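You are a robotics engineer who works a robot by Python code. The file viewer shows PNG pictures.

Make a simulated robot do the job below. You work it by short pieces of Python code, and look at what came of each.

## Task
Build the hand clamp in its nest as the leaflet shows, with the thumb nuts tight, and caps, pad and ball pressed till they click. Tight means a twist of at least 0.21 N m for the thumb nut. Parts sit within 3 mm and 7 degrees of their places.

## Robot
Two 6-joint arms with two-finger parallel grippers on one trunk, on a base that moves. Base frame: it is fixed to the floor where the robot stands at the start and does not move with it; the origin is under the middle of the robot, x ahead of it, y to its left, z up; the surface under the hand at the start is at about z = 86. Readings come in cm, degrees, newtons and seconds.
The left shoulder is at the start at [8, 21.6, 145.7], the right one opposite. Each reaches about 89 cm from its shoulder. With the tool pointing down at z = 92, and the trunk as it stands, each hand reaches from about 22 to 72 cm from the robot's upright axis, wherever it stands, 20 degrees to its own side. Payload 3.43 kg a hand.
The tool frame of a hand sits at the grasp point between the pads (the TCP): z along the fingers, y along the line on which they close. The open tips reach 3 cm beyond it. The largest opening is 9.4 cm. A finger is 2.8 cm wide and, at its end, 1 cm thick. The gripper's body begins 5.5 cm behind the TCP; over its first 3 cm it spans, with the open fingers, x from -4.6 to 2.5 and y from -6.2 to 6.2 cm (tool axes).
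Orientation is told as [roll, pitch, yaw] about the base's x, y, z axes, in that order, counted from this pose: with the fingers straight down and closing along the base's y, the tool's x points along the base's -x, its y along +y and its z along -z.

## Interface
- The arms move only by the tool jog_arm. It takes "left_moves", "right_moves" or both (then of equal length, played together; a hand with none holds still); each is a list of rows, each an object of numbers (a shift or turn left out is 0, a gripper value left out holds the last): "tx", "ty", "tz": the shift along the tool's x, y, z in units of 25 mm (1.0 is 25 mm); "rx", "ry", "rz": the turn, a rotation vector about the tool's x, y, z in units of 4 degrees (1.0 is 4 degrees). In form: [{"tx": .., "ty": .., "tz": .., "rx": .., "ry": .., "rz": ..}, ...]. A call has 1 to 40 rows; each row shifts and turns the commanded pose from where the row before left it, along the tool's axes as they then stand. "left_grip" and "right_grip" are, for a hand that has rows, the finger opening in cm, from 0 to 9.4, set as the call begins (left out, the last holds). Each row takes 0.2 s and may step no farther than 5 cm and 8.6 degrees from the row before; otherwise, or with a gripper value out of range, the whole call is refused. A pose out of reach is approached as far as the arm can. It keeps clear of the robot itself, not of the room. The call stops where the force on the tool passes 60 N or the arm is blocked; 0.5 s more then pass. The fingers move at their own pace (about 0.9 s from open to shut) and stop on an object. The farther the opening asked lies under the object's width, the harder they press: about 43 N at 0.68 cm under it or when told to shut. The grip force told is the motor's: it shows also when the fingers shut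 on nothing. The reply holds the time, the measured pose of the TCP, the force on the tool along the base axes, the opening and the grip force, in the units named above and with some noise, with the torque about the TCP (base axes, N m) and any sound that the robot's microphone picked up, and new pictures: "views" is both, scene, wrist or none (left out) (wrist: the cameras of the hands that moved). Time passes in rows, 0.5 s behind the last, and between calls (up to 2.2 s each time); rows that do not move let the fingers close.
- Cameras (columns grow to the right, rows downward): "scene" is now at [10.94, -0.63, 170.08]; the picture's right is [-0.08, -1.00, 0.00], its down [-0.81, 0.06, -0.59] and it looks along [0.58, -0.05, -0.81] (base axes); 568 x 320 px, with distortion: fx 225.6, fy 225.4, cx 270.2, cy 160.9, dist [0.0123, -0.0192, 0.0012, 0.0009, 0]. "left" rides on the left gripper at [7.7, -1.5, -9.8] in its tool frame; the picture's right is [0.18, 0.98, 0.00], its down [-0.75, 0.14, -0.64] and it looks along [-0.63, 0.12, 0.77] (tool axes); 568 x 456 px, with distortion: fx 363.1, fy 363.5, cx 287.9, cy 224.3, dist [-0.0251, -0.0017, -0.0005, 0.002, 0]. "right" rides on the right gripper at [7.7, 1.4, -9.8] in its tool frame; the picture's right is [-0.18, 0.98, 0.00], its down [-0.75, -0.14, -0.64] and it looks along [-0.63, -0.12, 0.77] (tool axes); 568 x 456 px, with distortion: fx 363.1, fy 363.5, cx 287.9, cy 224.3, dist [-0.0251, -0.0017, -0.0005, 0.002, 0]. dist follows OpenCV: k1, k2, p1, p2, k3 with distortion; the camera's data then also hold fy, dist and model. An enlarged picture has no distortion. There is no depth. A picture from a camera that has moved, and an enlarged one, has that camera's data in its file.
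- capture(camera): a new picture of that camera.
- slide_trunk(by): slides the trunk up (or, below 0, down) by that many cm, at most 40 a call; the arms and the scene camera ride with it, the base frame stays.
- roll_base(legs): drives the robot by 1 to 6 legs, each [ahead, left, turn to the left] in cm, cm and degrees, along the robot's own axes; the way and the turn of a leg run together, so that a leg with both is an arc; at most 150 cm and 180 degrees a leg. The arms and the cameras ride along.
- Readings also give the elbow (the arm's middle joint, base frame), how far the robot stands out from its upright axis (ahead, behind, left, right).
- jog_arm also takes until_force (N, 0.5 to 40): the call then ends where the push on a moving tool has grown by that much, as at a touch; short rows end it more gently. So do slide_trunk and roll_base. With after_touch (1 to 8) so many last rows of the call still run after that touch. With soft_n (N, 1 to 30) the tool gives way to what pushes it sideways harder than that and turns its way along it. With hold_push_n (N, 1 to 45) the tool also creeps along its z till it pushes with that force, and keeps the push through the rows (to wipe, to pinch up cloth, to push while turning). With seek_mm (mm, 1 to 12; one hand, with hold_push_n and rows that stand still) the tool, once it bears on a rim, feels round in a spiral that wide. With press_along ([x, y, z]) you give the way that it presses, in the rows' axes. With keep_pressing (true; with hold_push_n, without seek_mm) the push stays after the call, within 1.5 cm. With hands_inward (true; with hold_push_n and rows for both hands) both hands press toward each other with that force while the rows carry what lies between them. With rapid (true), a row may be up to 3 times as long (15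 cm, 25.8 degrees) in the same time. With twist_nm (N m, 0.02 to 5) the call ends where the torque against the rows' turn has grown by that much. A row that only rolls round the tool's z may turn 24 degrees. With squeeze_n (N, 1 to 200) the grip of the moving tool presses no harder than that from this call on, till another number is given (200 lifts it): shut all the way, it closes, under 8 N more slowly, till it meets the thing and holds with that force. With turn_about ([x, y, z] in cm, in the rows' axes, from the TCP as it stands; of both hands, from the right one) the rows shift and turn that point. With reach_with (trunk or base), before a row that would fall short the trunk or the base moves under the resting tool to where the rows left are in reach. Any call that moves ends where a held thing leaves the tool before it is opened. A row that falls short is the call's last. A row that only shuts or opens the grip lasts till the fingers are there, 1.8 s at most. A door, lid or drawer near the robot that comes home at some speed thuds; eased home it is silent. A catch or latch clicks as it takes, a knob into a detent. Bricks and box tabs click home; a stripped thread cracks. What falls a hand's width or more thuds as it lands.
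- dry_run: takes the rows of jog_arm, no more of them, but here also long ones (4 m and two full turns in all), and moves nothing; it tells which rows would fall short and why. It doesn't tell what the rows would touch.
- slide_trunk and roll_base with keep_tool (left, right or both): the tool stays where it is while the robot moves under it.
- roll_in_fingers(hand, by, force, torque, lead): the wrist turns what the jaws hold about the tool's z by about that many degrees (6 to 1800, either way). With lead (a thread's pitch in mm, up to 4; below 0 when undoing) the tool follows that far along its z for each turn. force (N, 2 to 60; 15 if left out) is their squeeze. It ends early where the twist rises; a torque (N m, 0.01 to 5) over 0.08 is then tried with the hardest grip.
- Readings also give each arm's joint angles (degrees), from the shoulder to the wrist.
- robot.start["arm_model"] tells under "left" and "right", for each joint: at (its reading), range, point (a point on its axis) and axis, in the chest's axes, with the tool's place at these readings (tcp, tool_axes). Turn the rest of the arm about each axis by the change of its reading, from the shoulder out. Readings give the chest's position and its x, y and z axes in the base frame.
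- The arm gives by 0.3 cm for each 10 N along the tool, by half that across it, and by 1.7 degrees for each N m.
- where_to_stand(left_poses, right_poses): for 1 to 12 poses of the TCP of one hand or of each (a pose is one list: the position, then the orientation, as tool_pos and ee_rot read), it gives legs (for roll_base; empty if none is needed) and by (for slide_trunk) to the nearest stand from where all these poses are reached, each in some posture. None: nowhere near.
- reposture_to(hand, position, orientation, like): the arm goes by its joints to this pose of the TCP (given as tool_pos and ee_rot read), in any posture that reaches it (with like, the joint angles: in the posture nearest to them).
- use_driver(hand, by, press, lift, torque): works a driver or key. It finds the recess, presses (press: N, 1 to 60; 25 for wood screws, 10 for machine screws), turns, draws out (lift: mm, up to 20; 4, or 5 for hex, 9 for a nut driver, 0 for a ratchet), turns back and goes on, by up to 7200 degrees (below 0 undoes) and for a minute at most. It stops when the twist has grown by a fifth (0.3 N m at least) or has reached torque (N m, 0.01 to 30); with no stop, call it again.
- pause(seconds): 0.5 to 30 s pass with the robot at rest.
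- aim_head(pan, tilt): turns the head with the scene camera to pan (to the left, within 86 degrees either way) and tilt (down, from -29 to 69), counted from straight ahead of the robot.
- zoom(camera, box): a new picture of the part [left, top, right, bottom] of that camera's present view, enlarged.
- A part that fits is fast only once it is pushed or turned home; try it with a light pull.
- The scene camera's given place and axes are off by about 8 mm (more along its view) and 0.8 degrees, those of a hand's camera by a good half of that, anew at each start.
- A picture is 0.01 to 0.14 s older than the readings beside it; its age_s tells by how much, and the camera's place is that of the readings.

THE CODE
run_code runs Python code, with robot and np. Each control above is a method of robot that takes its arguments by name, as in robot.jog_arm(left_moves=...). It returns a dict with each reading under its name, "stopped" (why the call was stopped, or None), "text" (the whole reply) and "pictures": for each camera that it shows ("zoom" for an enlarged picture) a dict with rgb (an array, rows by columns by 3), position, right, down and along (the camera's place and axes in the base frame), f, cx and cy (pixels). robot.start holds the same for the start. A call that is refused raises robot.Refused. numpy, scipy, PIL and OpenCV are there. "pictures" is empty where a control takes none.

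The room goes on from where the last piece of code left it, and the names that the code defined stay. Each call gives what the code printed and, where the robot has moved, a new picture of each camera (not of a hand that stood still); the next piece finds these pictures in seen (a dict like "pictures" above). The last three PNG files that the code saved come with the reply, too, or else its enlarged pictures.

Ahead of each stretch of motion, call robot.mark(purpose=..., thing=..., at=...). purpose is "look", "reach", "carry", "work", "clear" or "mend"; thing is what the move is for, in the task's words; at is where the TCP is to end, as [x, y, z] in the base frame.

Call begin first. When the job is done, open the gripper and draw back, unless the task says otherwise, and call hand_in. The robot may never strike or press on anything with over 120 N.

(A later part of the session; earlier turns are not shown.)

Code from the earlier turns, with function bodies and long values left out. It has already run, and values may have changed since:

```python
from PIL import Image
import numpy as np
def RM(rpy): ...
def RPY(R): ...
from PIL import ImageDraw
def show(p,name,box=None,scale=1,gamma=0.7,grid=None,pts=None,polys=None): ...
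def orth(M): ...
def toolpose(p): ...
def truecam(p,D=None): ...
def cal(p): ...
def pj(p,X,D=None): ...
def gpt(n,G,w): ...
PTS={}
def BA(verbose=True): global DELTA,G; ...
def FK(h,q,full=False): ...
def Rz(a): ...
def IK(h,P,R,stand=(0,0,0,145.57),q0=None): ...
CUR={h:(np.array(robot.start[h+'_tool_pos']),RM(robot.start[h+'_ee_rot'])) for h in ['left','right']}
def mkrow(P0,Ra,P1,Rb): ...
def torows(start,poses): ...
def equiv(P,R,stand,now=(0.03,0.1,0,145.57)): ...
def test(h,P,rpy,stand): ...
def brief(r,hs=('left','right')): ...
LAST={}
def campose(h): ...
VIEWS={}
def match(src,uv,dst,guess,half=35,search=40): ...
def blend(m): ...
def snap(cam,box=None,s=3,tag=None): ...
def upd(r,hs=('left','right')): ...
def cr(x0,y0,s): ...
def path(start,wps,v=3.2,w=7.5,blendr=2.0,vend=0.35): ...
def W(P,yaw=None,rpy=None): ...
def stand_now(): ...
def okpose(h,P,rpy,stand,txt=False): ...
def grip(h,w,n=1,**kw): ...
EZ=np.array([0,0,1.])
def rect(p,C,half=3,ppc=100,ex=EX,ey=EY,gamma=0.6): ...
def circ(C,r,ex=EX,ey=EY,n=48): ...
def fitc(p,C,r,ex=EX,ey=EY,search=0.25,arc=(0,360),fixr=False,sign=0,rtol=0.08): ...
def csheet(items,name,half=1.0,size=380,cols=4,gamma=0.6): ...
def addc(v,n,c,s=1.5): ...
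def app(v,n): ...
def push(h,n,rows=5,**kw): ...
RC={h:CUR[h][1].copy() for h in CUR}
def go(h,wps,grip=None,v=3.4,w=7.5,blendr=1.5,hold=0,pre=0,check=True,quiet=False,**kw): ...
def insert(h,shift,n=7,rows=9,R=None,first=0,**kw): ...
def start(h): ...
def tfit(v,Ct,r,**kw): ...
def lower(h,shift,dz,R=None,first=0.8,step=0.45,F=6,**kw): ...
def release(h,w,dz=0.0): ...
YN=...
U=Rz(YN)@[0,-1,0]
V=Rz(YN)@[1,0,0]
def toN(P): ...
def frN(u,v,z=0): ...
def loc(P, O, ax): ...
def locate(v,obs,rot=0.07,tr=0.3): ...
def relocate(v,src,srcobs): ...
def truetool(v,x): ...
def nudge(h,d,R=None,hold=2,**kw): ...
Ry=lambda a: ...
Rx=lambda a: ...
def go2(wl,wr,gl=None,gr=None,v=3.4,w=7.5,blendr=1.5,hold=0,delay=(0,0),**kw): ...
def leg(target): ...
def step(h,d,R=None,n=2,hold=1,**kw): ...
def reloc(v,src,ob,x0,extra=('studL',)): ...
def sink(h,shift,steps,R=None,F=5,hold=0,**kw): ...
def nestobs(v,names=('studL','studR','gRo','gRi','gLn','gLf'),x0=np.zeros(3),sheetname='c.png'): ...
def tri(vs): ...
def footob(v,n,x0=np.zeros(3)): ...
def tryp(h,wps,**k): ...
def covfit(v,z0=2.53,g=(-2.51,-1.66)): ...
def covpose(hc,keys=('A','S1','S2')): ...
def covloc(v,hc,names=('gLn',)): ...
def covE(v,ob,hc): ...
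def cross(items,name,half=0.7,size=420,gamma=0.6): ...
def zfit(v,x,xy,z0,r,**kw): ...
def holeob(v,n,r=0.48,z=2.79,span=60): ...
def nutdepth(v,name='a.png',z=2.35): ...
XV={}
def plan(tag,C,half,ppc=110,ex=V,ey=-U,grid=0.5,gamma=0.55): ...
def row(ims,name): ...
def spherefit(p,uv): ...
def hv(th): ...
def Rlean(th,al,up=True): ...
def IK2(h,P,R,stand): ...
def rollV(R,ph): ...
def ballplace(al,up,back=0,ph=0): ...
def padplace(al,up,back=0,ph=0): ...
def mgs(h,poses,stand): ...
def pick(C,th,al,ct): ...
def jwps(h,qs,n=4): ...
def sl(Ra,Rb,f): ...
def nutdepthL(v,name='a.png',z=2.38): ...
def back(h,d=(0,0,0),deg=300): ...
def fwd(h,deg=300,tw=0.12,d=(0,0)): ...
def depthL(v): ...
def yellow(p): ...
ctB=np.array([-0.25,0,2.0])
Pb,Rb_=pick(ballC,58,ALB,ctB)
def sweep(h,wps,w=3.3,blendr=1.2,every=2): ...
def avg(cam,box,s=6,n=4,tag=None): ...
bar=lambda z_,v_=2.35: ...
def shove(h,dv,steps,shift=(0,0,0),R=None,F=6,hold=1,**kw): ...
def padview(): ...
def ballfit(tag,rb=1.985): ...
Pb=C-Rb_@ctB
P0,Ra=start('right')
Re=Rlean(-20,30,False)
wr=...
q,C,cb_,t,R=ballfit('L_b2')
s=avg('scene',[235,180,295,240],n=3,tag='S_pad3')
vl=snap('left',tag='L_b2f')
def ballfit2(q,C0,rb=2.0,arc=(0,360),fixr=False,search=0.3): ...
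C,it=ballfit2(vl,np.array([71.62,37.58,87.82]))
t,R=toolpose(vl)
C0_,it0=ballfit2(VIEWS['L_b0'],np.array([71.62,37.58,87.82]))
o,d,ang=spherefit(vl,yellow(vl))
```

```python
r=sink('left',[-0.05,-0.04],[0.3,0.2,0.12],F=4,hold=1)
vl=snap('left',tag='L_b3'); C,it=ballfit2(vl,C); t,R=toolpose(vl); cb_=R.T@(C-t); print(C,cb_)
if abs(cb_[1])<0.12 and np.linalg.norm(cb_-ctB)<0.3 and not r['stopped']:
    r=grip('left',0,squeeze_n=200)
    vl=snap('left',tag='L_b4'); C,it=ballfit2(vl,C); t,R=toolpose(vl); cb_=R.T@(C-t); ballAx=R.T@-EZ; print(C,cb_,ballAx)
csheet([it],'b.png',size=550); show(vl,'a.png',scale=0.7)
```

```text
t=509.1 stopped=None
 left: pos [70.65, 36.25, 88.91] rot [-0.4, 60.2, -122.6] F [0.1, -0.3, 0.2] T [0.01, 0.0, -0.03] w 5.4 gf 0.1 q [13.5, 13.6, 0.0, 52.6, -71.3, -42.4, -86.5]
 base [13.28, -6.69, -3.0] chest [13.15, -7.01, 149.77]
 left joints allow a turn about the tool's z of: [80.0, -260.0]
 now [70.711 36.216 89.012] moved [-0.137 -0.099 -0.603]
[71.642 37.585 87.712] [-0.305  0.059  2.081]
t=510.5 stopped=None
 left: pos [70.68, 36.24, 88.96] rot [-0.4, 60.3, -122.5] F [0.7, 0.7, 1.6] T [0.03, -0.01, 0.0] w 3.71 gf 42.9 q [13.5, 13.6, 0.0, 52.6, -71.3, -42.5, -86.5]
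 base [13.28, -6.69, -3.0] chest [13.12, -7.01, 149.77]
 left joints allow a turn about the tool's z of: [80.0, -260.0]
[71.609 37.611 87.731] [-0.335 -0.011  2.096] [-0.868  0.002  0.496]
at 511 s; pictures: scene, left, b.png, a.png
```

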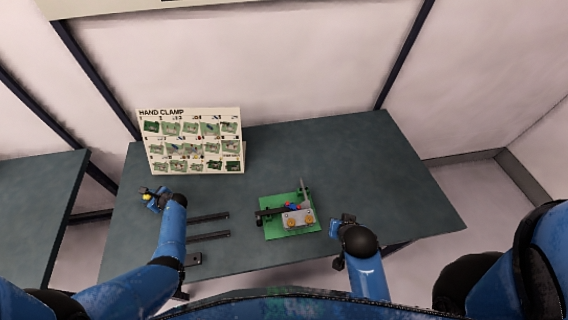

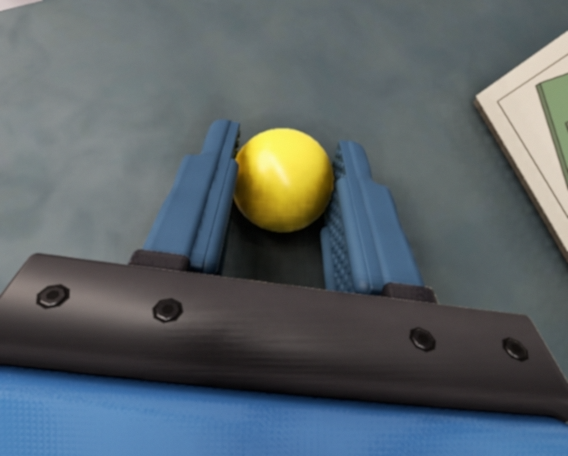

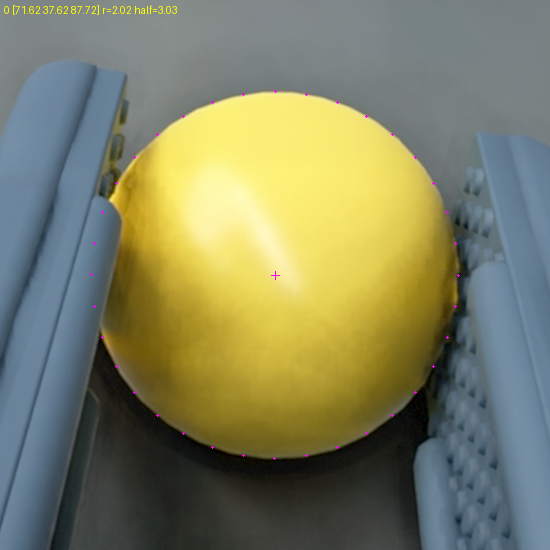

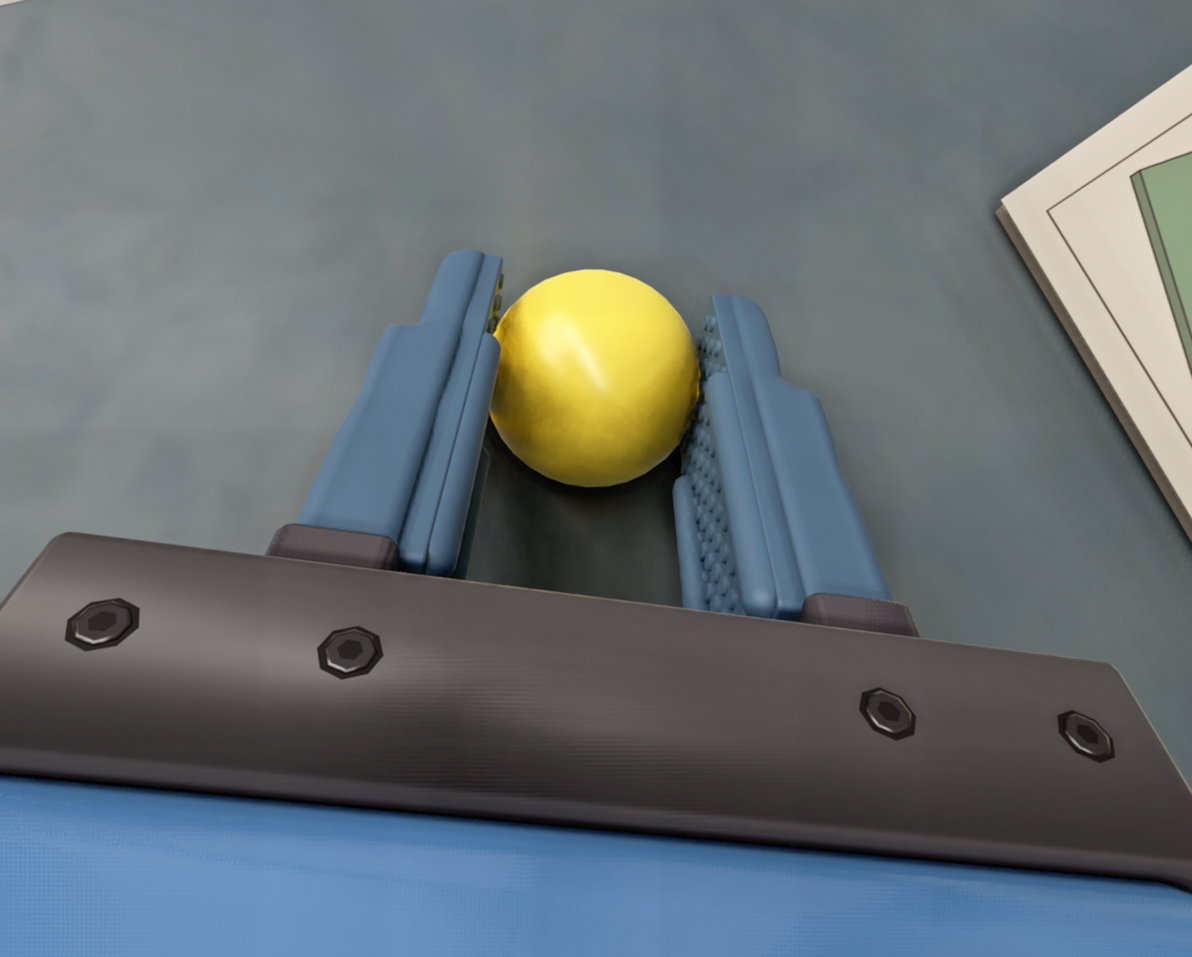

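```python
ballT=np.array([-0.31,-0.01,2.06]); alB=np.degrees(np.arctan2(-ballAx[0],ballAx[2])); print(alB)
q=VIEWS['L_n1h']; o,Rc=truecam(q)
for uv in [(965,300),(1050,430),(1192,640),(1045,175)]:
    d=Rc@np.array([(uv[0]/0.7-q['cx'])/q['f'],(uv[1]/0.7-q['cy'])/q['f'],1]); k=np.dot(np.array([13.1,-7.1])-o[:2],d[:2])/np.dot(d[:2],d[:2]); X=o+k*d; print(np.round(X,1),np.linalg.norm(X[:2]-[13.1,-7.1]))
def bpose(vc,ph,dz=0):
    R=rollV(Rlean(YN+180,90-alB,False),ph); return frN(9.8,vc,1.0+dz)-R@ballT,R
print(bpose(17,-15)[1]@ballAx)
res=[]
for stand in [(x_,y_,hd,149.77) for x_ in (19.5,20.5,21.5) for y_ in (-7,-10,-13,-16) for hd in (-22,-27,-32,-37,-42)]:
    for ph in (-8,-15,-22):
        m,qq=mgs('left',[bpose(20.6,ph,1.0),bpose(20.6,ph),bpose(16.6,ph)],stand)
        if m>9: res.append((round(m,1),stand,ph,np.round(qq[[0,1,3,4,5,6]]).astype(int).tolist()))
res.sort(key=lambda r:-r[0])
for r_ in res[:30]: print(r_)
```

```text
60.236965622275974
[13.8 -5.7 46.1] 1.5881573852290831
[14.2 -5.1 64.6] 2.261737909394547
[14.4 -4.7 82.3] 2.730125246562091
[ 10.9 -16.1  41. ] 9.231413522886813
[-0.999 -0.048  0.001]
(np.float64(17.2), (20.5, -7, -37, 149.77), -15, [7, 35, 38, 27, -93, -155])
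(np.float64(16.9), (21.5, -7, -37, 149.77), -15, [4, 25, 57, 28, -98, -148])
(np.float64(16.3), (21.5, -10, -32, 149.77), -15, [1, 25, 56, 28, -99, -150])
(np.float64(15.8), (19.5, -7, -42, 149.77), -15, [11, 24, 57, 28, -99, -150])
(np.float64(15.3), (21.5, -7, -37, 149.77), -8, [2, 27, 53, 24, -100, -144])
(np.float64(15.2), (20.5, -10, -32, 149.77), -15, [4, 37, 36, 27, -93, -157])
(np.float64(15.1), (20.5, -7, -42, 149.77), -15, [11, 23, 60, 28, -100, -149])
(np.float64(15.0), (19.5, -10, -37, 149.77), -15, [10, 34, 41, 26, -95, -157])
(np.float64(14.8), (21.5, -10, -32, 149.77), -8, [-1, 28, 52, 23, -100, -146])
(np.float64(14.6), (21.5, -7, -42, 149.77), -15, [10, 21, 62, 28, -100, -148])
(np.float64(14.5), (20.5, -10, -37, 149.77), -15, [8, 23, 59, 27, -101, -151])
(np.float64(14.5), (21.5, -7, -42, 149.77), -22, [15, 26, 53, 32, -96, -157])
(np.float64(14.4), (21.5, -13, -27, 149.77), -15, [0, 35, 38, 26, -94, -158])
(np.float64(14.2), (19.5, -7, -42, 149.77), -8, [9, 27, 53, 23, -101, -146])
(np.float64(14.0), (20.5, -13, -32, 149.77), -15, [5, 24, 58, 27, -101, -153])
(np.float64(14.0), (21.5, -7, -37, 149.77), -22, [9, 30, 46, 32, -93, -158])
(np.float64(13.9), (21.5, -10, -37, 149.77), -15, [7, 21, 62, 28, -101, -150])
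(np.float64(13.8), (19.5, -10, -37, 149.77), -8, [6, 28, 53, 23, -101, -148])
(np.float64(13.5), (19.5, -13, -32, 149.77), -8, [3, 28, 51, 22, -102, -150])
(np.float64(13.4), (20.5, -7, -42, 149.77), -8, [8, 25, 56, 24, -102, -145])
(np.float64(13.4), (20.5, -7, -42, 149.77), -22, [15, 28, 49, 32, -95, -159])
(np.float64(13.3), (21.5, -13, -32, 149.77), -15, [4, 22, 61, 27, -102, -152])
(np.float64(12.8), (19.5, -10, -42, 149.77), -15, [14, 21, 62, 27, -102, -152])
(np.float64(12.8), (19.5, -13, -32, 149.77), -15, [7, 35, 39, 25, -95, -159])
(np.float64(12.8), (20.5, -10, -37, 149.77), -8, [5, 26, 56, 23, -102, -147])
(np.float64(12.8), (21.5, -10, -42, 149.77), -22, [18, 23, 57, 31, -99, -159])
(np.float64(12.8), (21.5, -13, -27, 149.77), -8, [-2, 39, 33, 21, -94, -154])
(np.float64(12.8), (21.5, -16, -27, 149.77), -15, [1, 23, 59, 26, -102, -155])
(np.float64(12.7), (21.5, -7, -42, 149.77), -8, [8, 23, 59, 24, -102, -144])
(np.float64(12.7), (21.5, -10, -37, 149.77), -22, [12, 27, 52, 32, -97, -159])
at 511 s; pictures: none, as the robot has not moved
```

```python
SC=(20.5,-11,-35,149.77); PH=-12
for vc in (20.6,16.6): print(IK2('left',*bpose(vc,PH),SC))
Pc,Rc_=equiv([66,-19,100.5],RM([0,0,187]),SC,stand_now()); print(Pc,RPY(Rc_))
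P0,Ra=start('left')
wl=[(P0+[0,0,4.5],Ra),(np.array([64,27,99.5]),sl(Ra,Rc_,0.35)),(Pc,Rc_)]
tx=tryp('left',wl); print(tx); sweep('left',wl,3.3,1.5)
Pf,Rf=bpose(20.6,PH)
wC=[(np.array([73.5,-24,99.0]),sl(RM([0,0,187]),Rf,0.35)),(Pf+[0.3,0,3.0],sl(RM([0,0,187]),Rf,0.85)),(Pf,Rf)]
for P_,R_ in path((np.array([66,-19,100.5]),RM([0,0,187])),wC,3.4,7.5,1.5):
    qq,e,mg=IK2('left',P_,R_,SC); print(np.round(P_,1),np.round(qq).astype(int),round(e,2),round(mg),'ball',np.round(toN(P_+R_@ballT),1))
assert 'every row is in reach' in tx
robot.mark(purpose="carry",thing="ball",at=[float(a) for a in bpose(18.2,PH)[0]])
r=go('left',wl)
L=leg(SC[:3]); print(L)
r=robot.roll_base(legs=[L]); upd(r); brief(r)
for h in ('left','right'): RC[h]=CUR[h][1]
vl=snap('left',tag='L_b5'); t,R=toolpose(vl); C,it=ballfit2(vl,t+R@ballT); print(R.T@(C-t))
show(vl,'a.png',scale=0.8,pts=[pj(vl,PTS[n]) for n in ('studL','studR','gRo','gRi','gLn','gLf','nestNL','nestNR')])
```

```text
(array([   7.498,   33.033,    0.   ,   42.874,   24.094,  -97.008,
       -154.592]), np.float64(4.783417611981547e-14), np.float64(17.408220317568578))
(array([   5.165,   24.616,    0.   ,   57.018,   25.268, -101.257,
       -150.064]), np.float64(3.256458605657254e-12), np.float64(13.743014830022062))
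[ 55.983  10.224 100.5  ] [   0.       0.    -141.124]
every row is in reach
[70.7 36.2 90.2] low tip [74.6 36.2 87.4] low body [72.2 26.9 88.9] far body [74. 30. 95.] cam [ 67.  33. 102.]
[69.6 34.6 94.6] low tip [73.3 34.4 91.6] low body [70.9 25.3 93.7] far body [ 73.  28. 100.] cam [ 66.  32. 106.]
[66.2 30.  97.6] low tip [69.5 29.1 94.3] low body [66.9 20.5 97.9] far body [ 70.  24. 103.] cam [ 64.  29. 110.]
[63.  24.9 99.6] low tip [65.8 23.3 96.1] low body [ 63.3  15.6 101.3] far body [ 67.  20. 105.] cam [ 63.  26. 112.]
[ 60.2  19.1 100. ] low tip [62.3 16.7 96.4] low body [ 60.3  10.2 103.3] far body [ 65.  15. 106.] cam [ 62.  22. 112.]
[ 57.4  13.2 100.3] low tip [58.8 10.1 96.9] low body [ 57.6   5.1 105.1] far body [ 63.  10. 106.] cam [ 61.  18. 111.]
[ 56.   10.2 100.5] low tip [52.8 11.9 97.3] low body [ 48.5  12.2 106. ] far body [ 62.   7. 106.] cam [ 61.  16. 110.]
[ 66.9 -19.6 100.3] [  -3    1    0  109    1 -110 -135] 0.0 5 ball [ 2.3 12.6  8.2]
[ 68.9 -20.9  99.9] [  -1    5    0  103    4 -110 -137] 0.0 5 ball [ 3.7 14.4  7.8]
[ 71.5 -22.7  99.4] [   1   11    0   95    7 -109 -139] 0.0 6 ball [ 5.6 16.8  7.3]
[ 73.8 -24.2  98.6] [   3   16    0   85   11 -108 -141] 0.0 7 ball [ 7.3 18.8  6.6]
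[ 75.1 -25.3  97.2] [   5   21    0   74   17 -106 -144] 0.0 9 ball [ 8.5 19.9  5.3]
[ 76.3 -26.3  95.7] [   6   28    0   59   21 -103 -149] 0.0 12 ball [ 9.6 20.8  3.9]
[ 76.3 -26.4  93.8] [   7   31    0   49   23  -99 -152] 0.0 16 ball [ 9.8 20.8  2.1]
[ 76.2 -26.4  92.7] [   7   33    0   43   24  -97 -155] 0.0 17 ball [ 9.8 20.6  1. ]
t=513.5 stopped=None
 left: pos [56.15, 10.09, 100.71] rot [0.1, 0.1, -141.1] F [1.0, 0.2, -0.9] T [0.02, 0.0, 0.01] w 3.71 gf 42.7 q [-3.3, -1.1, 0.0, 111.7, 0.0, -110.6, -134.7]
 base [13.28, -6.69, -3.0] chest [13.14, -7.01, 149.77]
 left joints allow a turn about the tool's z of: [30.0, -300.0]
 off [ 0.094 -0.117  0.237] [ 0.034 -0.033 -0.019] 13 rows
[8.36700758766295, -1.3852814687894863, -31.875789118883624]
t=515.7 stopped=None
 left: pos [65.85, -19.07, 100.7] rot [0.1, 0.1, -173.2] F [0.5, -0.2, 0.2] T [-0.03, 0.01, -0.03] w 3.71 gf 42.4 q [-3.3, -1.1, 0.0, 111.7, -0.1, -110.6, -134.7]
 right: pos [32.83, -49.44, 104.18] rot [0.0, -30.3, -51.9] F [-0.1, 0.0, 0.1] T [0.01, -0.02, -0.01] w 2.85 gf 0.0 q [-0.7, -33.8, 0.0, 138.2, -8.9, -75.6, 17.4]
 base [20.55, -11.2, -35.3] chest [20.27, -10.82, 149.73]
[-0.317 -0.009  2.096]
at 516 s; pictures: scene, right, left, a.png
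```

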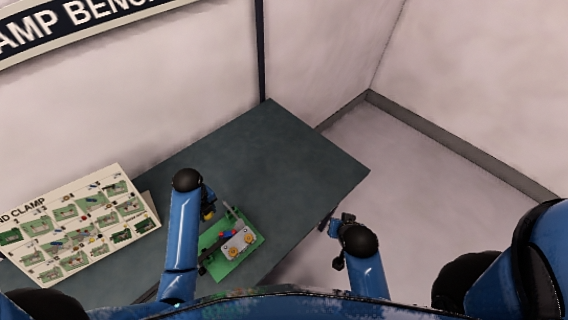

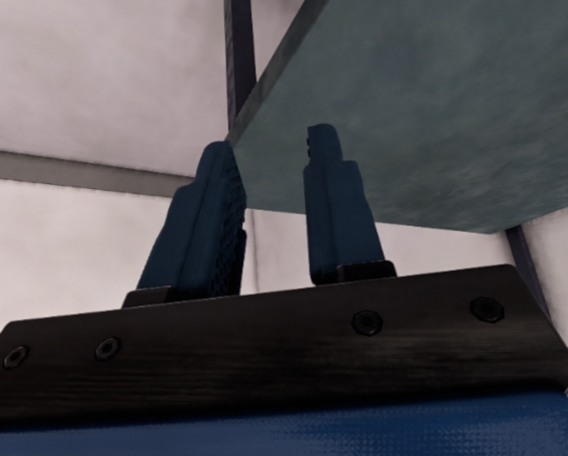

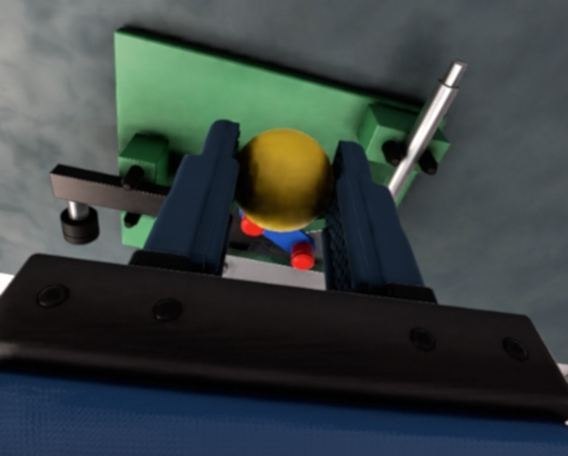

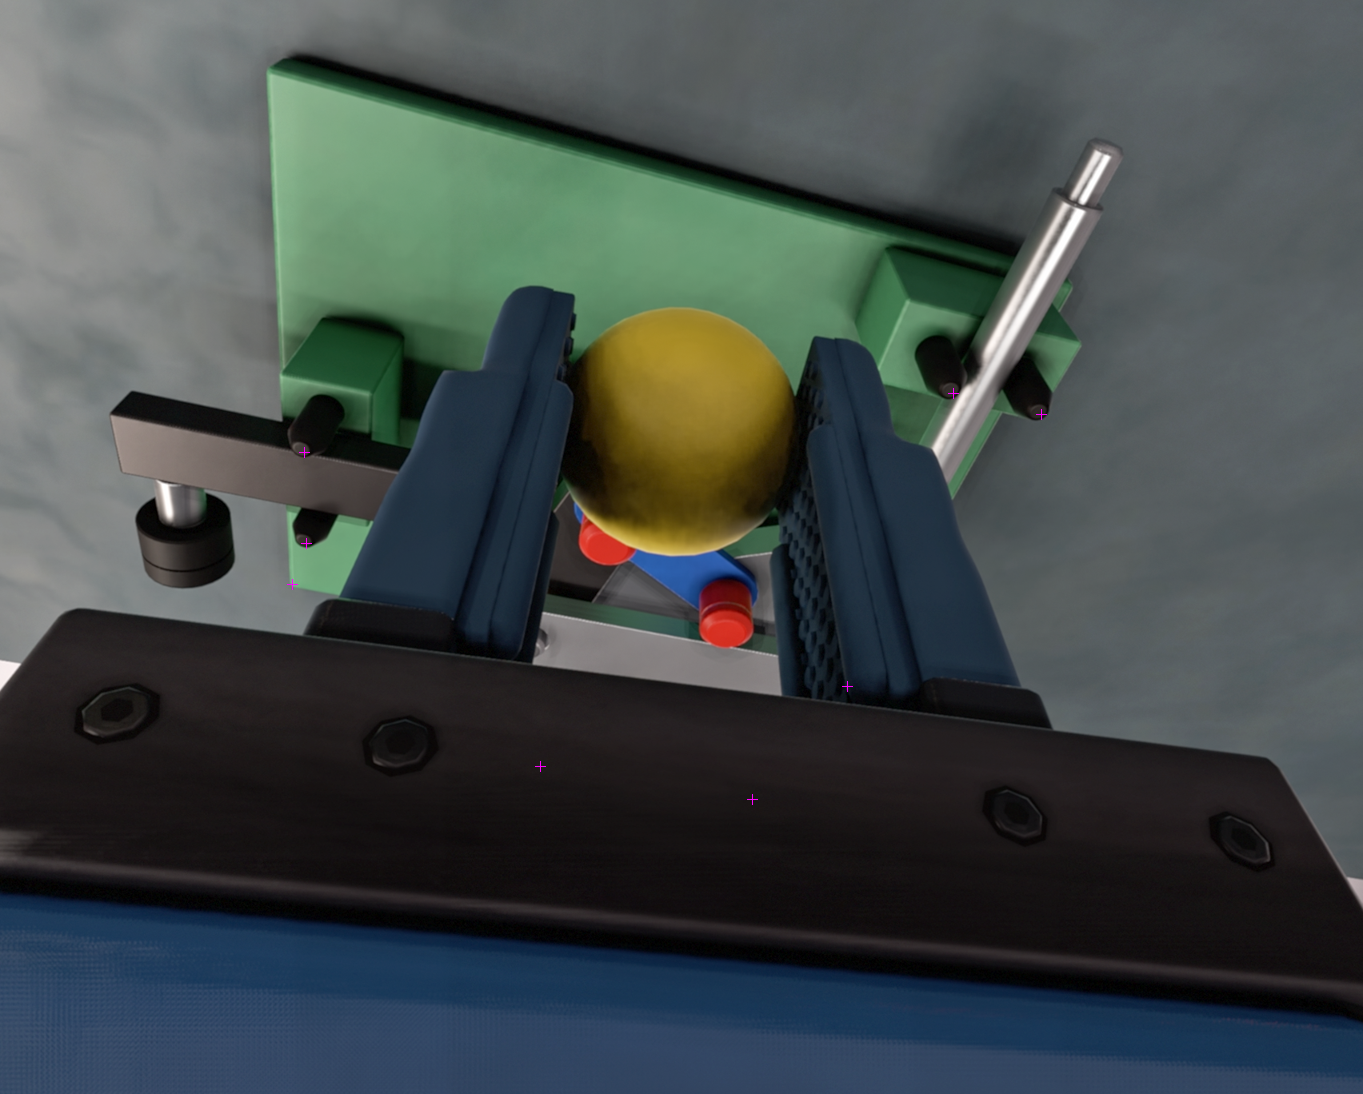

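```python
print(PTS.keys())
show(VIEWS['L_b5'],'cur.png',None,2)
```

```text
dict_keys(['blkFL', 'blkFR', 'holeL', 'lp', 'nestNR', 'pinL', 'pinR', 'postNR', 'postNRb', 'riv1', 'riv2', 'studR', 'uh', 'w1', 'w4', 'holeR', 'studL', 'nestNL', 'nestFL', 'uh2', 'w3', 'w2', 'lp2', 'armA', 'armC', 'armE1', 'armE2', 'armTip', 'cap2', 'cv1', 'cv2', 'cv3', 'cv4', 'nut1', 'cap1', 'hB', 'hTip', 'sp1', 'nut2', 'gLf', 'gLn', 'gRi', 'gRo', 'hD', 'sp2'])
at 516 s; pictures: none, as the robot has not moved
```

View /tmp/cur.png

```text
The path /tmp/cur.png does not exist. Please provide a valid path.
```

```python
import os
print(os.getcwd())
vl=VIEWS['L_b5']
print(vl['rgb'].shape, vl['f'], vl['cx'], vl['cy'])
Image.fromarray((255*(vl['rgb']/255.)**0.7).astype(np.uint8)).resize((1136,912)).save('a.png')
s=snap('scene',None,2,'S_b6'); show(s,'b.png')
```

```text
/workdir/runs/start0
(1368, 1704, 3) 1089.3000000000002 863.6999999999999 672.9000000000001
at 516 s; pictures: a.png, b.png
```

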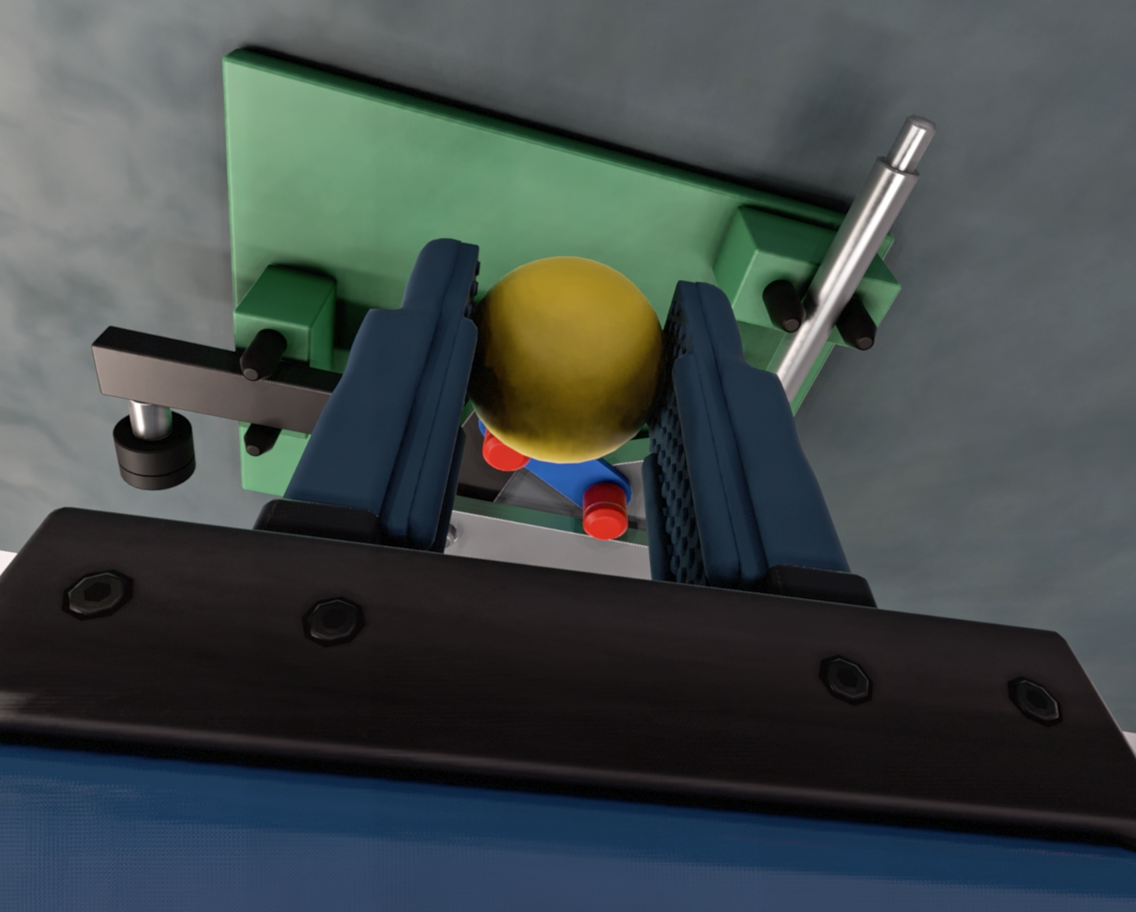

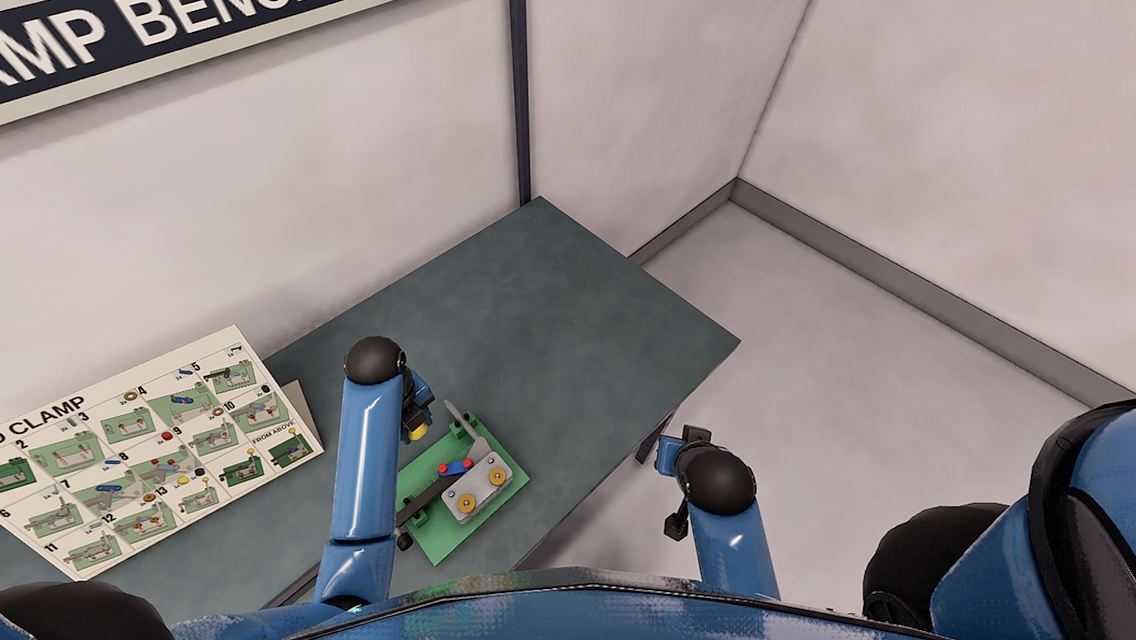

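```python
ob=nestobs(vl,names=('gRo','gRi','gLn','gLf'),sheetname='c.png')
x,res=locate(vl,ob); print(x,res); XV['L_b5']=x
def rodpolys(q,u,z,vs=15.3,vt=16.3,sh=np.zeros(3)):
    return [pj(q,circ(frN(u,vs,z)-sh,0.6,U,EZ)),pj(q,circ(frN(u,vt,z)-sh,0.4,U,EZ)),pj(q,circ(frN(u,vs,z)-sh,0.4,U,EZ))]
EZ=np.array([0,0,1.])
c=pj(vl,frN(9.8,15.8,1.0)); print(c)
show(vl,'a.png',[c[0]-110,c[1]-110,c[0]+110,c[1]+110],4,0.6,polys=rodpolys(vl,9.8,1.0,sh=x[:3]))
cs=pj(s,frN(9.8,14,1.0))/2; print(cs)
q=avg('scene',[int(cs[0]-25),int(cs[1]-20),int(cs[0]+25),int(cs[1]+25)],6,4,'S_b7'); print(q['rgb'].shape)
show(q,'b.png',None,3,0.7,polys=rodpolys(q,9.8,1.0)+[pj(q,circ(PTS[n],0.19)) for n in ('gRo','gRi')])
```

```text
[-0.051 -0.108  0.052  0.003  0.003  0.006] [-0.074 -0.054  0.068 -0.141 -0.088  0.219  0.136  0.057]
[1379.036  204.118]
[225.999 204.199]
(270, 300, 3)
at 516 s; pictures: c.png, a.png, b.png
```

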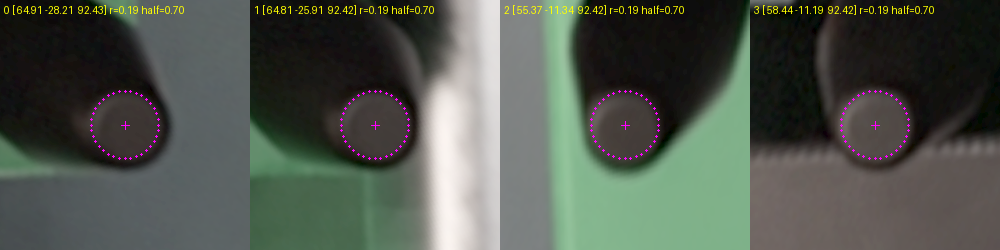

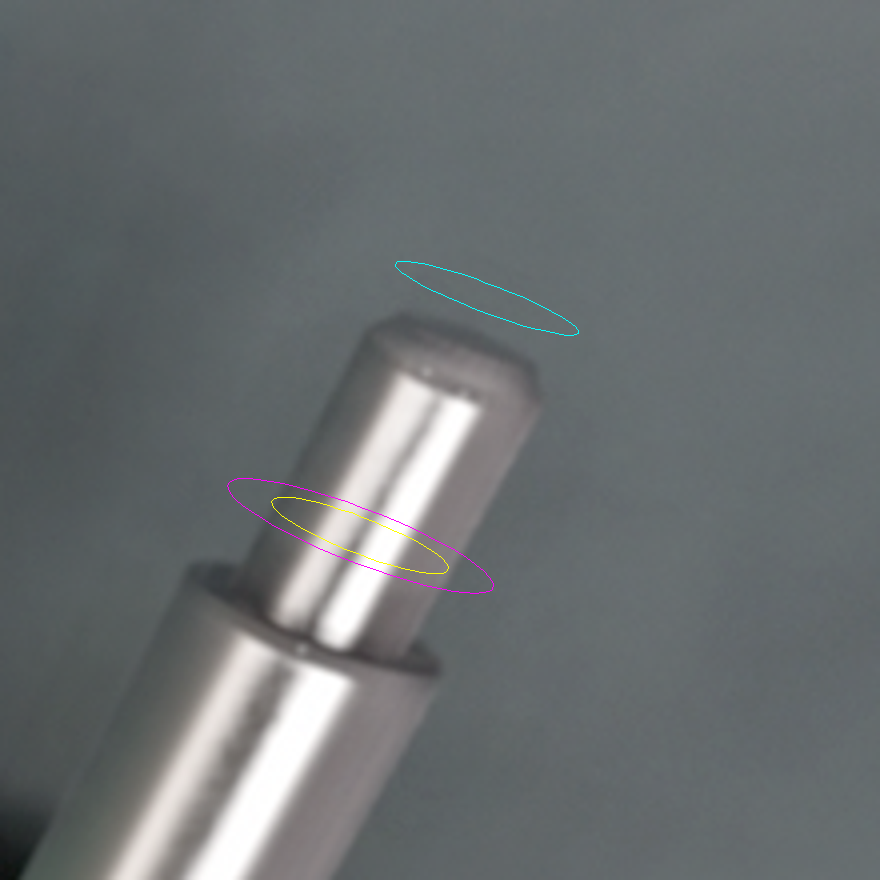

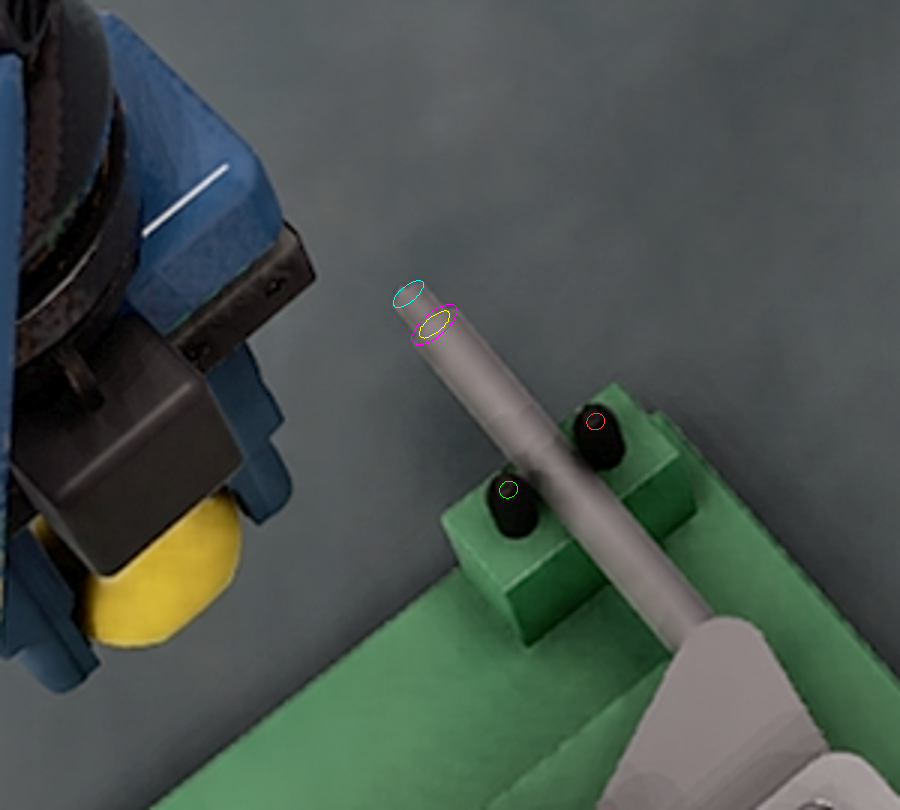

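```python
tip=frN(9.8,15.6,1.0)
keys=list(VIEWS.keys()); print(len(keys)); 
good=[]
for k in keys[-110:]:
    q=VIEWS[k]
    try:
        o,Rc=truecam(q); c=(tip-o)@Rc
        if c[2]<3: continue
        uv=pj(q,tip); H,Wd=q['rgb'].shape[:2]
        if 20<uv[0]<Wd-20 and 20<uv[1]<H-20:
            d=(o-tip); print(k,q['cam'],np.round([d@U,d@V,d[2]],1),round(q['f']/c[2],1), k in XV); good.append(k)
    except Exception as e: print(k,e)
ims=[]
for k in good[-24:]:
    q=VIEWS[k]; uv=pj(q,tip); o,Rc=truecam(q); c=(tip-o)@Rc; h=2.5*q['f']/c[2]
    I=Image.fromarray((255*(q['rgb']/255.)**0.6).astype(np.uint8)).crop([int(uv[0]-h),int(uv[1]-h),int(uv[0]+h),int(uv[1]+h)]).resize((240,240),Image.BICUBIC); ImageDraw.Draw(I).text((3,3),str(k),fill=(255,255,0)); ims.append(I)
out=Image.new('RGB',(240*6,240*((len(ims)+5)//6)))
for i,I in enumerate(ims): out.paste(I,(240*(i%6),240*(i//6)))
out.save('a.png')
```

```text
166
R20 right [ -1.2 -17.4  16.6] 74.8 False
R21 right [ -1.3 -17.6  15. ] 79.4 False
S9 scene [-13.2 -39.6  83.3] 16.0 False
R31 right [  0.9 -18.5  16.6] 69.6 False
R32 right [  0.8 -18.5  15.2] 73.0 False
R33 right [  0.6 -18.6  13.9] 77.0 False
capD right [  0.6 -18.5  13.9] 58.0 True
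S_w3 scene [-13.2 -39.5  83.3] 16.0 False
R_wA right [ -9.1 -23.   15.8] 42.6 True
R_wA2 right [ -8.9 -23.   13.3] 46.1 False
R_wA3 right [ -8.9 -23.   13.3] 46.0 False
R_wB right [ -0.5 -23.   16.2] 40.6 False
R_wB2 right [ -0.5 -23.   15.1] 41.9 False
R_wB3 right [ -0.4 -22.9  13.4] 44.2 False
R_wB4 right [ -0.4 -22.9  13.4] 44.2 False
R_s1 right [-10.6 -26.2  18.3] 34.3 True
R_s1b right [-10.7 -26.3  17.1] 35.2 False
R_s1c right [-10.5 -26.1  15.4] 37.0 False
R_s1d right [-10.7 -26.2  12.4] 40.0 True
R_s2 right [ -4.2 -26.4  18.1] 35.1 False
R_s2b right [ -4.1 -26.2  17.4] 35.9 True
R_s2c right [ -3.9 -26.1  17.1] 36.3 False
R_s2d right [ -3.8 -26.3  15.3] 37.8 False
R_s2e right [ -3.8 -26.3  15.3] 37.9 False
R_s2f right [ -4.  -26.2  15.3] 37.9 False
R_s2g right [ -4.1 -26.3  12.2] 41.1 False
R_s2h right [ -4.1 -26.4  12.2] 41.1 False
R_n2d right [  2.9 -24.5  17.7] 42.6 False
R_n2e right [  3.  -24.4  15.7] 45.4 False
R_n2h right [ -2.4 -26.4  15.2] 38.1 True
S_D scene [-20.9 -46.1  83.1] 11.7 False
L_n1d left [ -7.9 -26.5  18.5] 36.1 True
S_D2 scene [-21.1 -46.2  83.1] 14.1 False
L_n1e left [ -7.8 -26.2  17.9] 37.2 False
L_n1f left [ -7.8 -26.2  16.2] 38.8 True
tmp scene [-12.1 -41.5  83.1] 15.0 False
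R_pad5 right [-21.7 -34.5   4.9] 29.7 False
R_pad6 right [-21.9 -31.1   5.1] 32.4 False
L_b5 left [-9.8  3.6 19.5] 58.1 True
S_b6 scene [-12.1 -41.5  83.1] 5.0 False
S_b7 scene [-12.1 -41.5  83.1] 15.0 False
at 516 s; pictures: a.png
```

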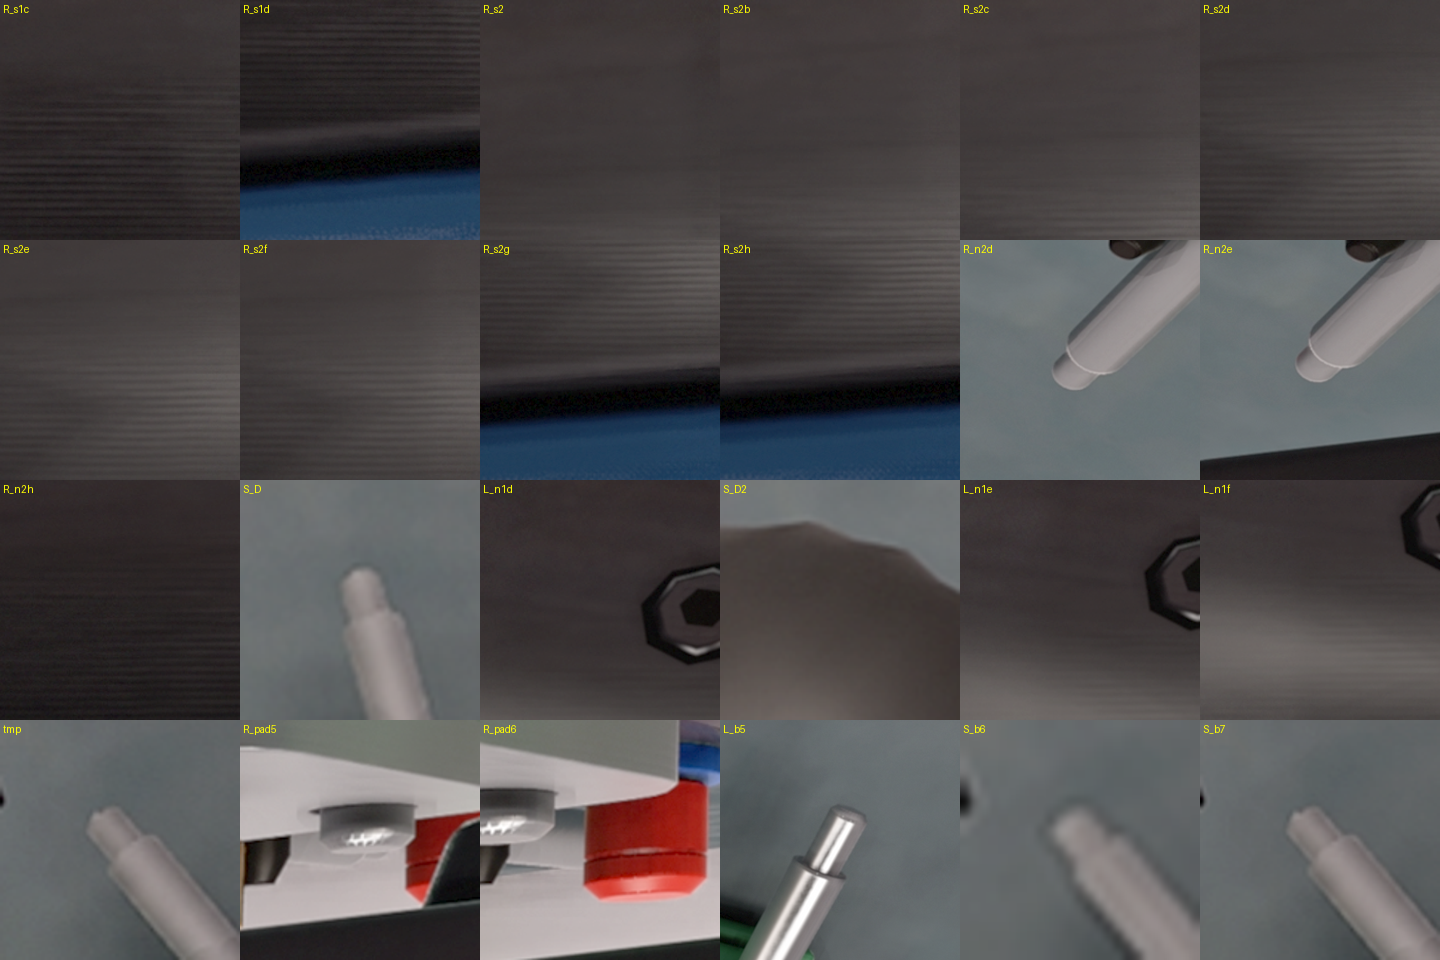

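```python
for k in ['R_n2d','R_n2e']:
    q=VIEWS[k]; print(k,{n:np.round(pj(q,PTS[n])) for n in ('gRo','gRi','gLn','gLf','studL','studR')},q['rgb'].shape)
q=VIEWS['R_n2d']; show(q,'a.png',None,0.8,0.6,pts=[pj(q,PTS[n]) for n in ('gRo','gRi','gLn','gLf','studL','studR')],polys=rodpolys(q,9.8,1.0))
print({n:np.round(toN(PTS[n]),3) for n in ('gRo','gRi','gLn','gLf','studL','studR','hB','hD','hTip')})
```

```text
R_n2d {'gRo': array([216., 707.]), 'gRi': array([321., 768.]), 'gLn': array([1083.,  917.]), 'gLf': array([982., 969.]), 'studL': array([1092.,  706.]), 'studR': array([819., 446.])} (1368, 1704, 3)
R_n2e {'gRo': array([166., 779.]), 'gRi': array([282., 840.]), 'gLn': array([1096.,  988.]), 'gLf': array([ 988., 1039.]), 'studL': array([1112.,  790.]), 'studR': array([814., 521.])} (1368, 1704, 3)
{'gRo': array([10.847, 10.443,  2.321]), 'gRi': array([ 8.543, 10.451,  2.316]), 'gLn': array([-6.496,  1.641,  2.315]), 'gLf': array([-6.488,  4.743,  2.313]), 'studL': array([ 0.981, -3.385,  4.711]), 'studR': array([ 7.693, -3.393,  4.708]), 'hB': array([49.09 ,  9.258, -2.989]), 'hD': array([46.448,  6.125, -2.991]), 'hTip': array([33.056, 11.871, -3.305])}
at 516 s; pictures: a.png
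```

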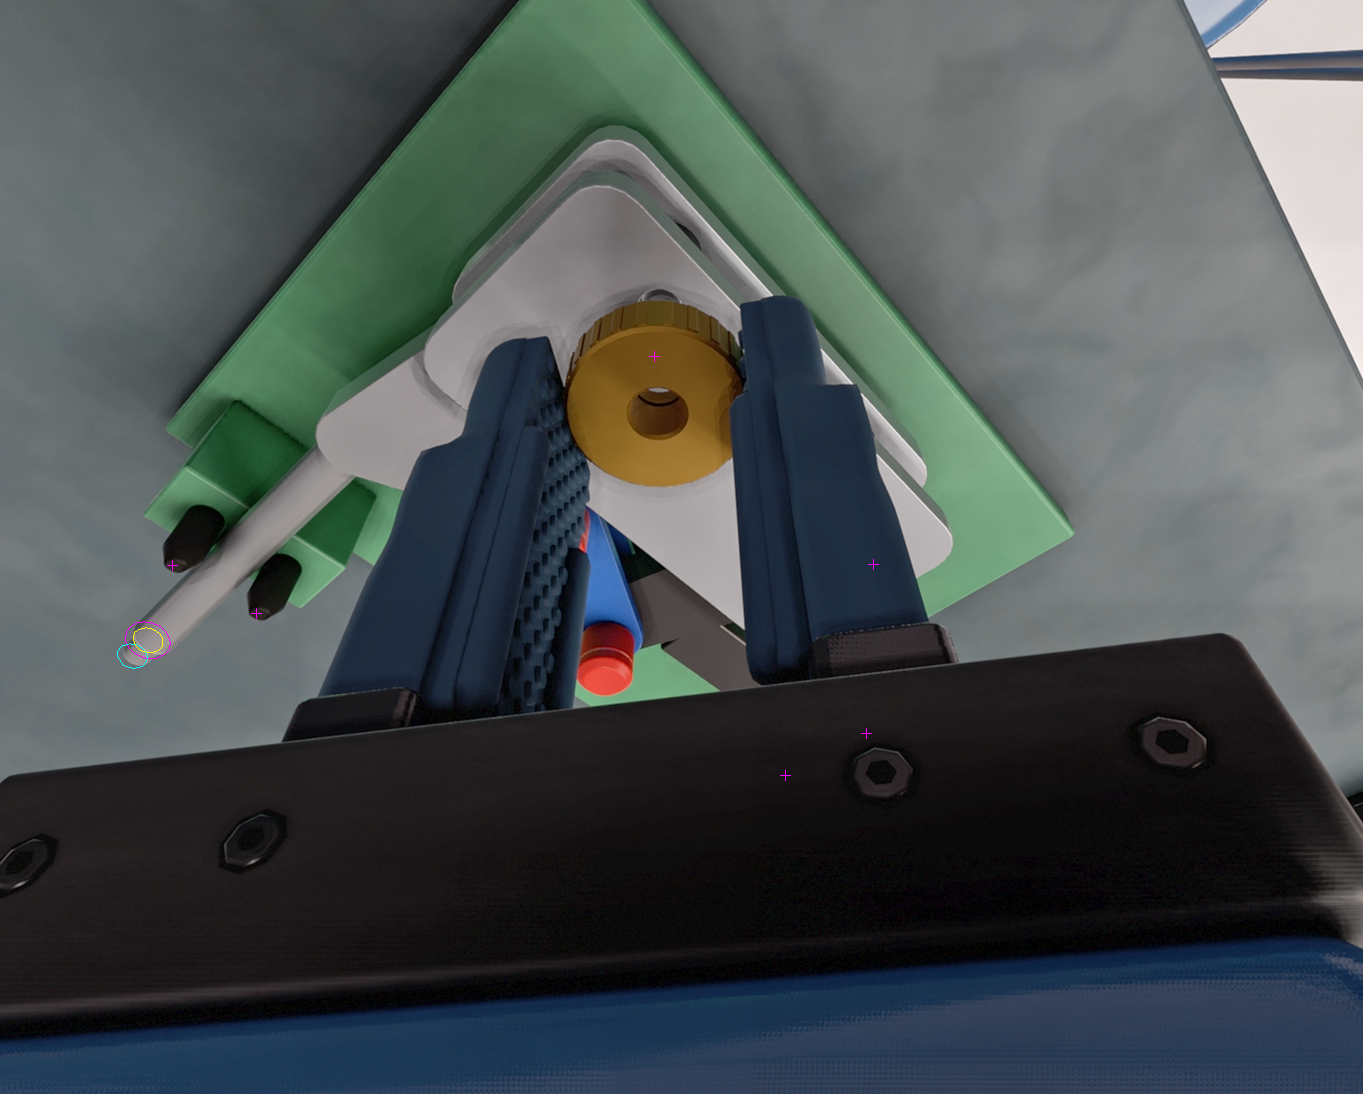

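```python
from scipy.ndimage import gaussian_filter, map_coordinates
def pinshift(q,names=('gRo','gRi'),search=0.3,sheet=None):
    ob=[];it=[]
    for n in names:
        c,r_,s_=fitc(q,PTS[n],0.19,search=search,fixr=True,sign=-1); ob.append((PTS[n],pj(q,c),2.0)); it.append((q,c,r_))
    return ob,it
its=[]
for k in ['R_n2d','R_n2e']:
    q=VIEWS[k]; ob,it=pinshift(q); its+=it; x,res=locate(q,ob); print(k,x,res); XV[k]=x
q=VIEWS['S_b7']
csheet(its,'c.png',cols=6,size=250,half=0.7)
ims=[]
for k in ['L_b5','R_n2d','R_n2e','S_b7']:
    q=VIEWS[k]; x=XV.get(k,np.zeros(6)); o,Rc=truecam(q); c=(tip-o)@Rc; h=1.6*q['f']/c[2]; uv=pj(q,frN(9.8,15.3,1)-x[:3])
    show(q,'t.png',[uv[0]-h,uv[1]-h,uv[0]+h,uv[1]+h],440/(2*h),0.6,polys=rodpolys(q,9.8,1.0,14.95,16.05,sh=x[:3])); ims.append(Image.open('t.png').copy())
row(ims,'a.png')
```

```text
R_n2d [ 0.113 -0.027  0.011  0.002 -0.001 -0.002] [ 0.556 -0.324 -0.633  0.362]
R_n2e [-0.101 -0.067  0.159  0.013 -0.001 -0.01 ] [ 0.748 -3.03  -0.773  3.199]
at 516 s; pictures: c.png, t.png, a.png
```

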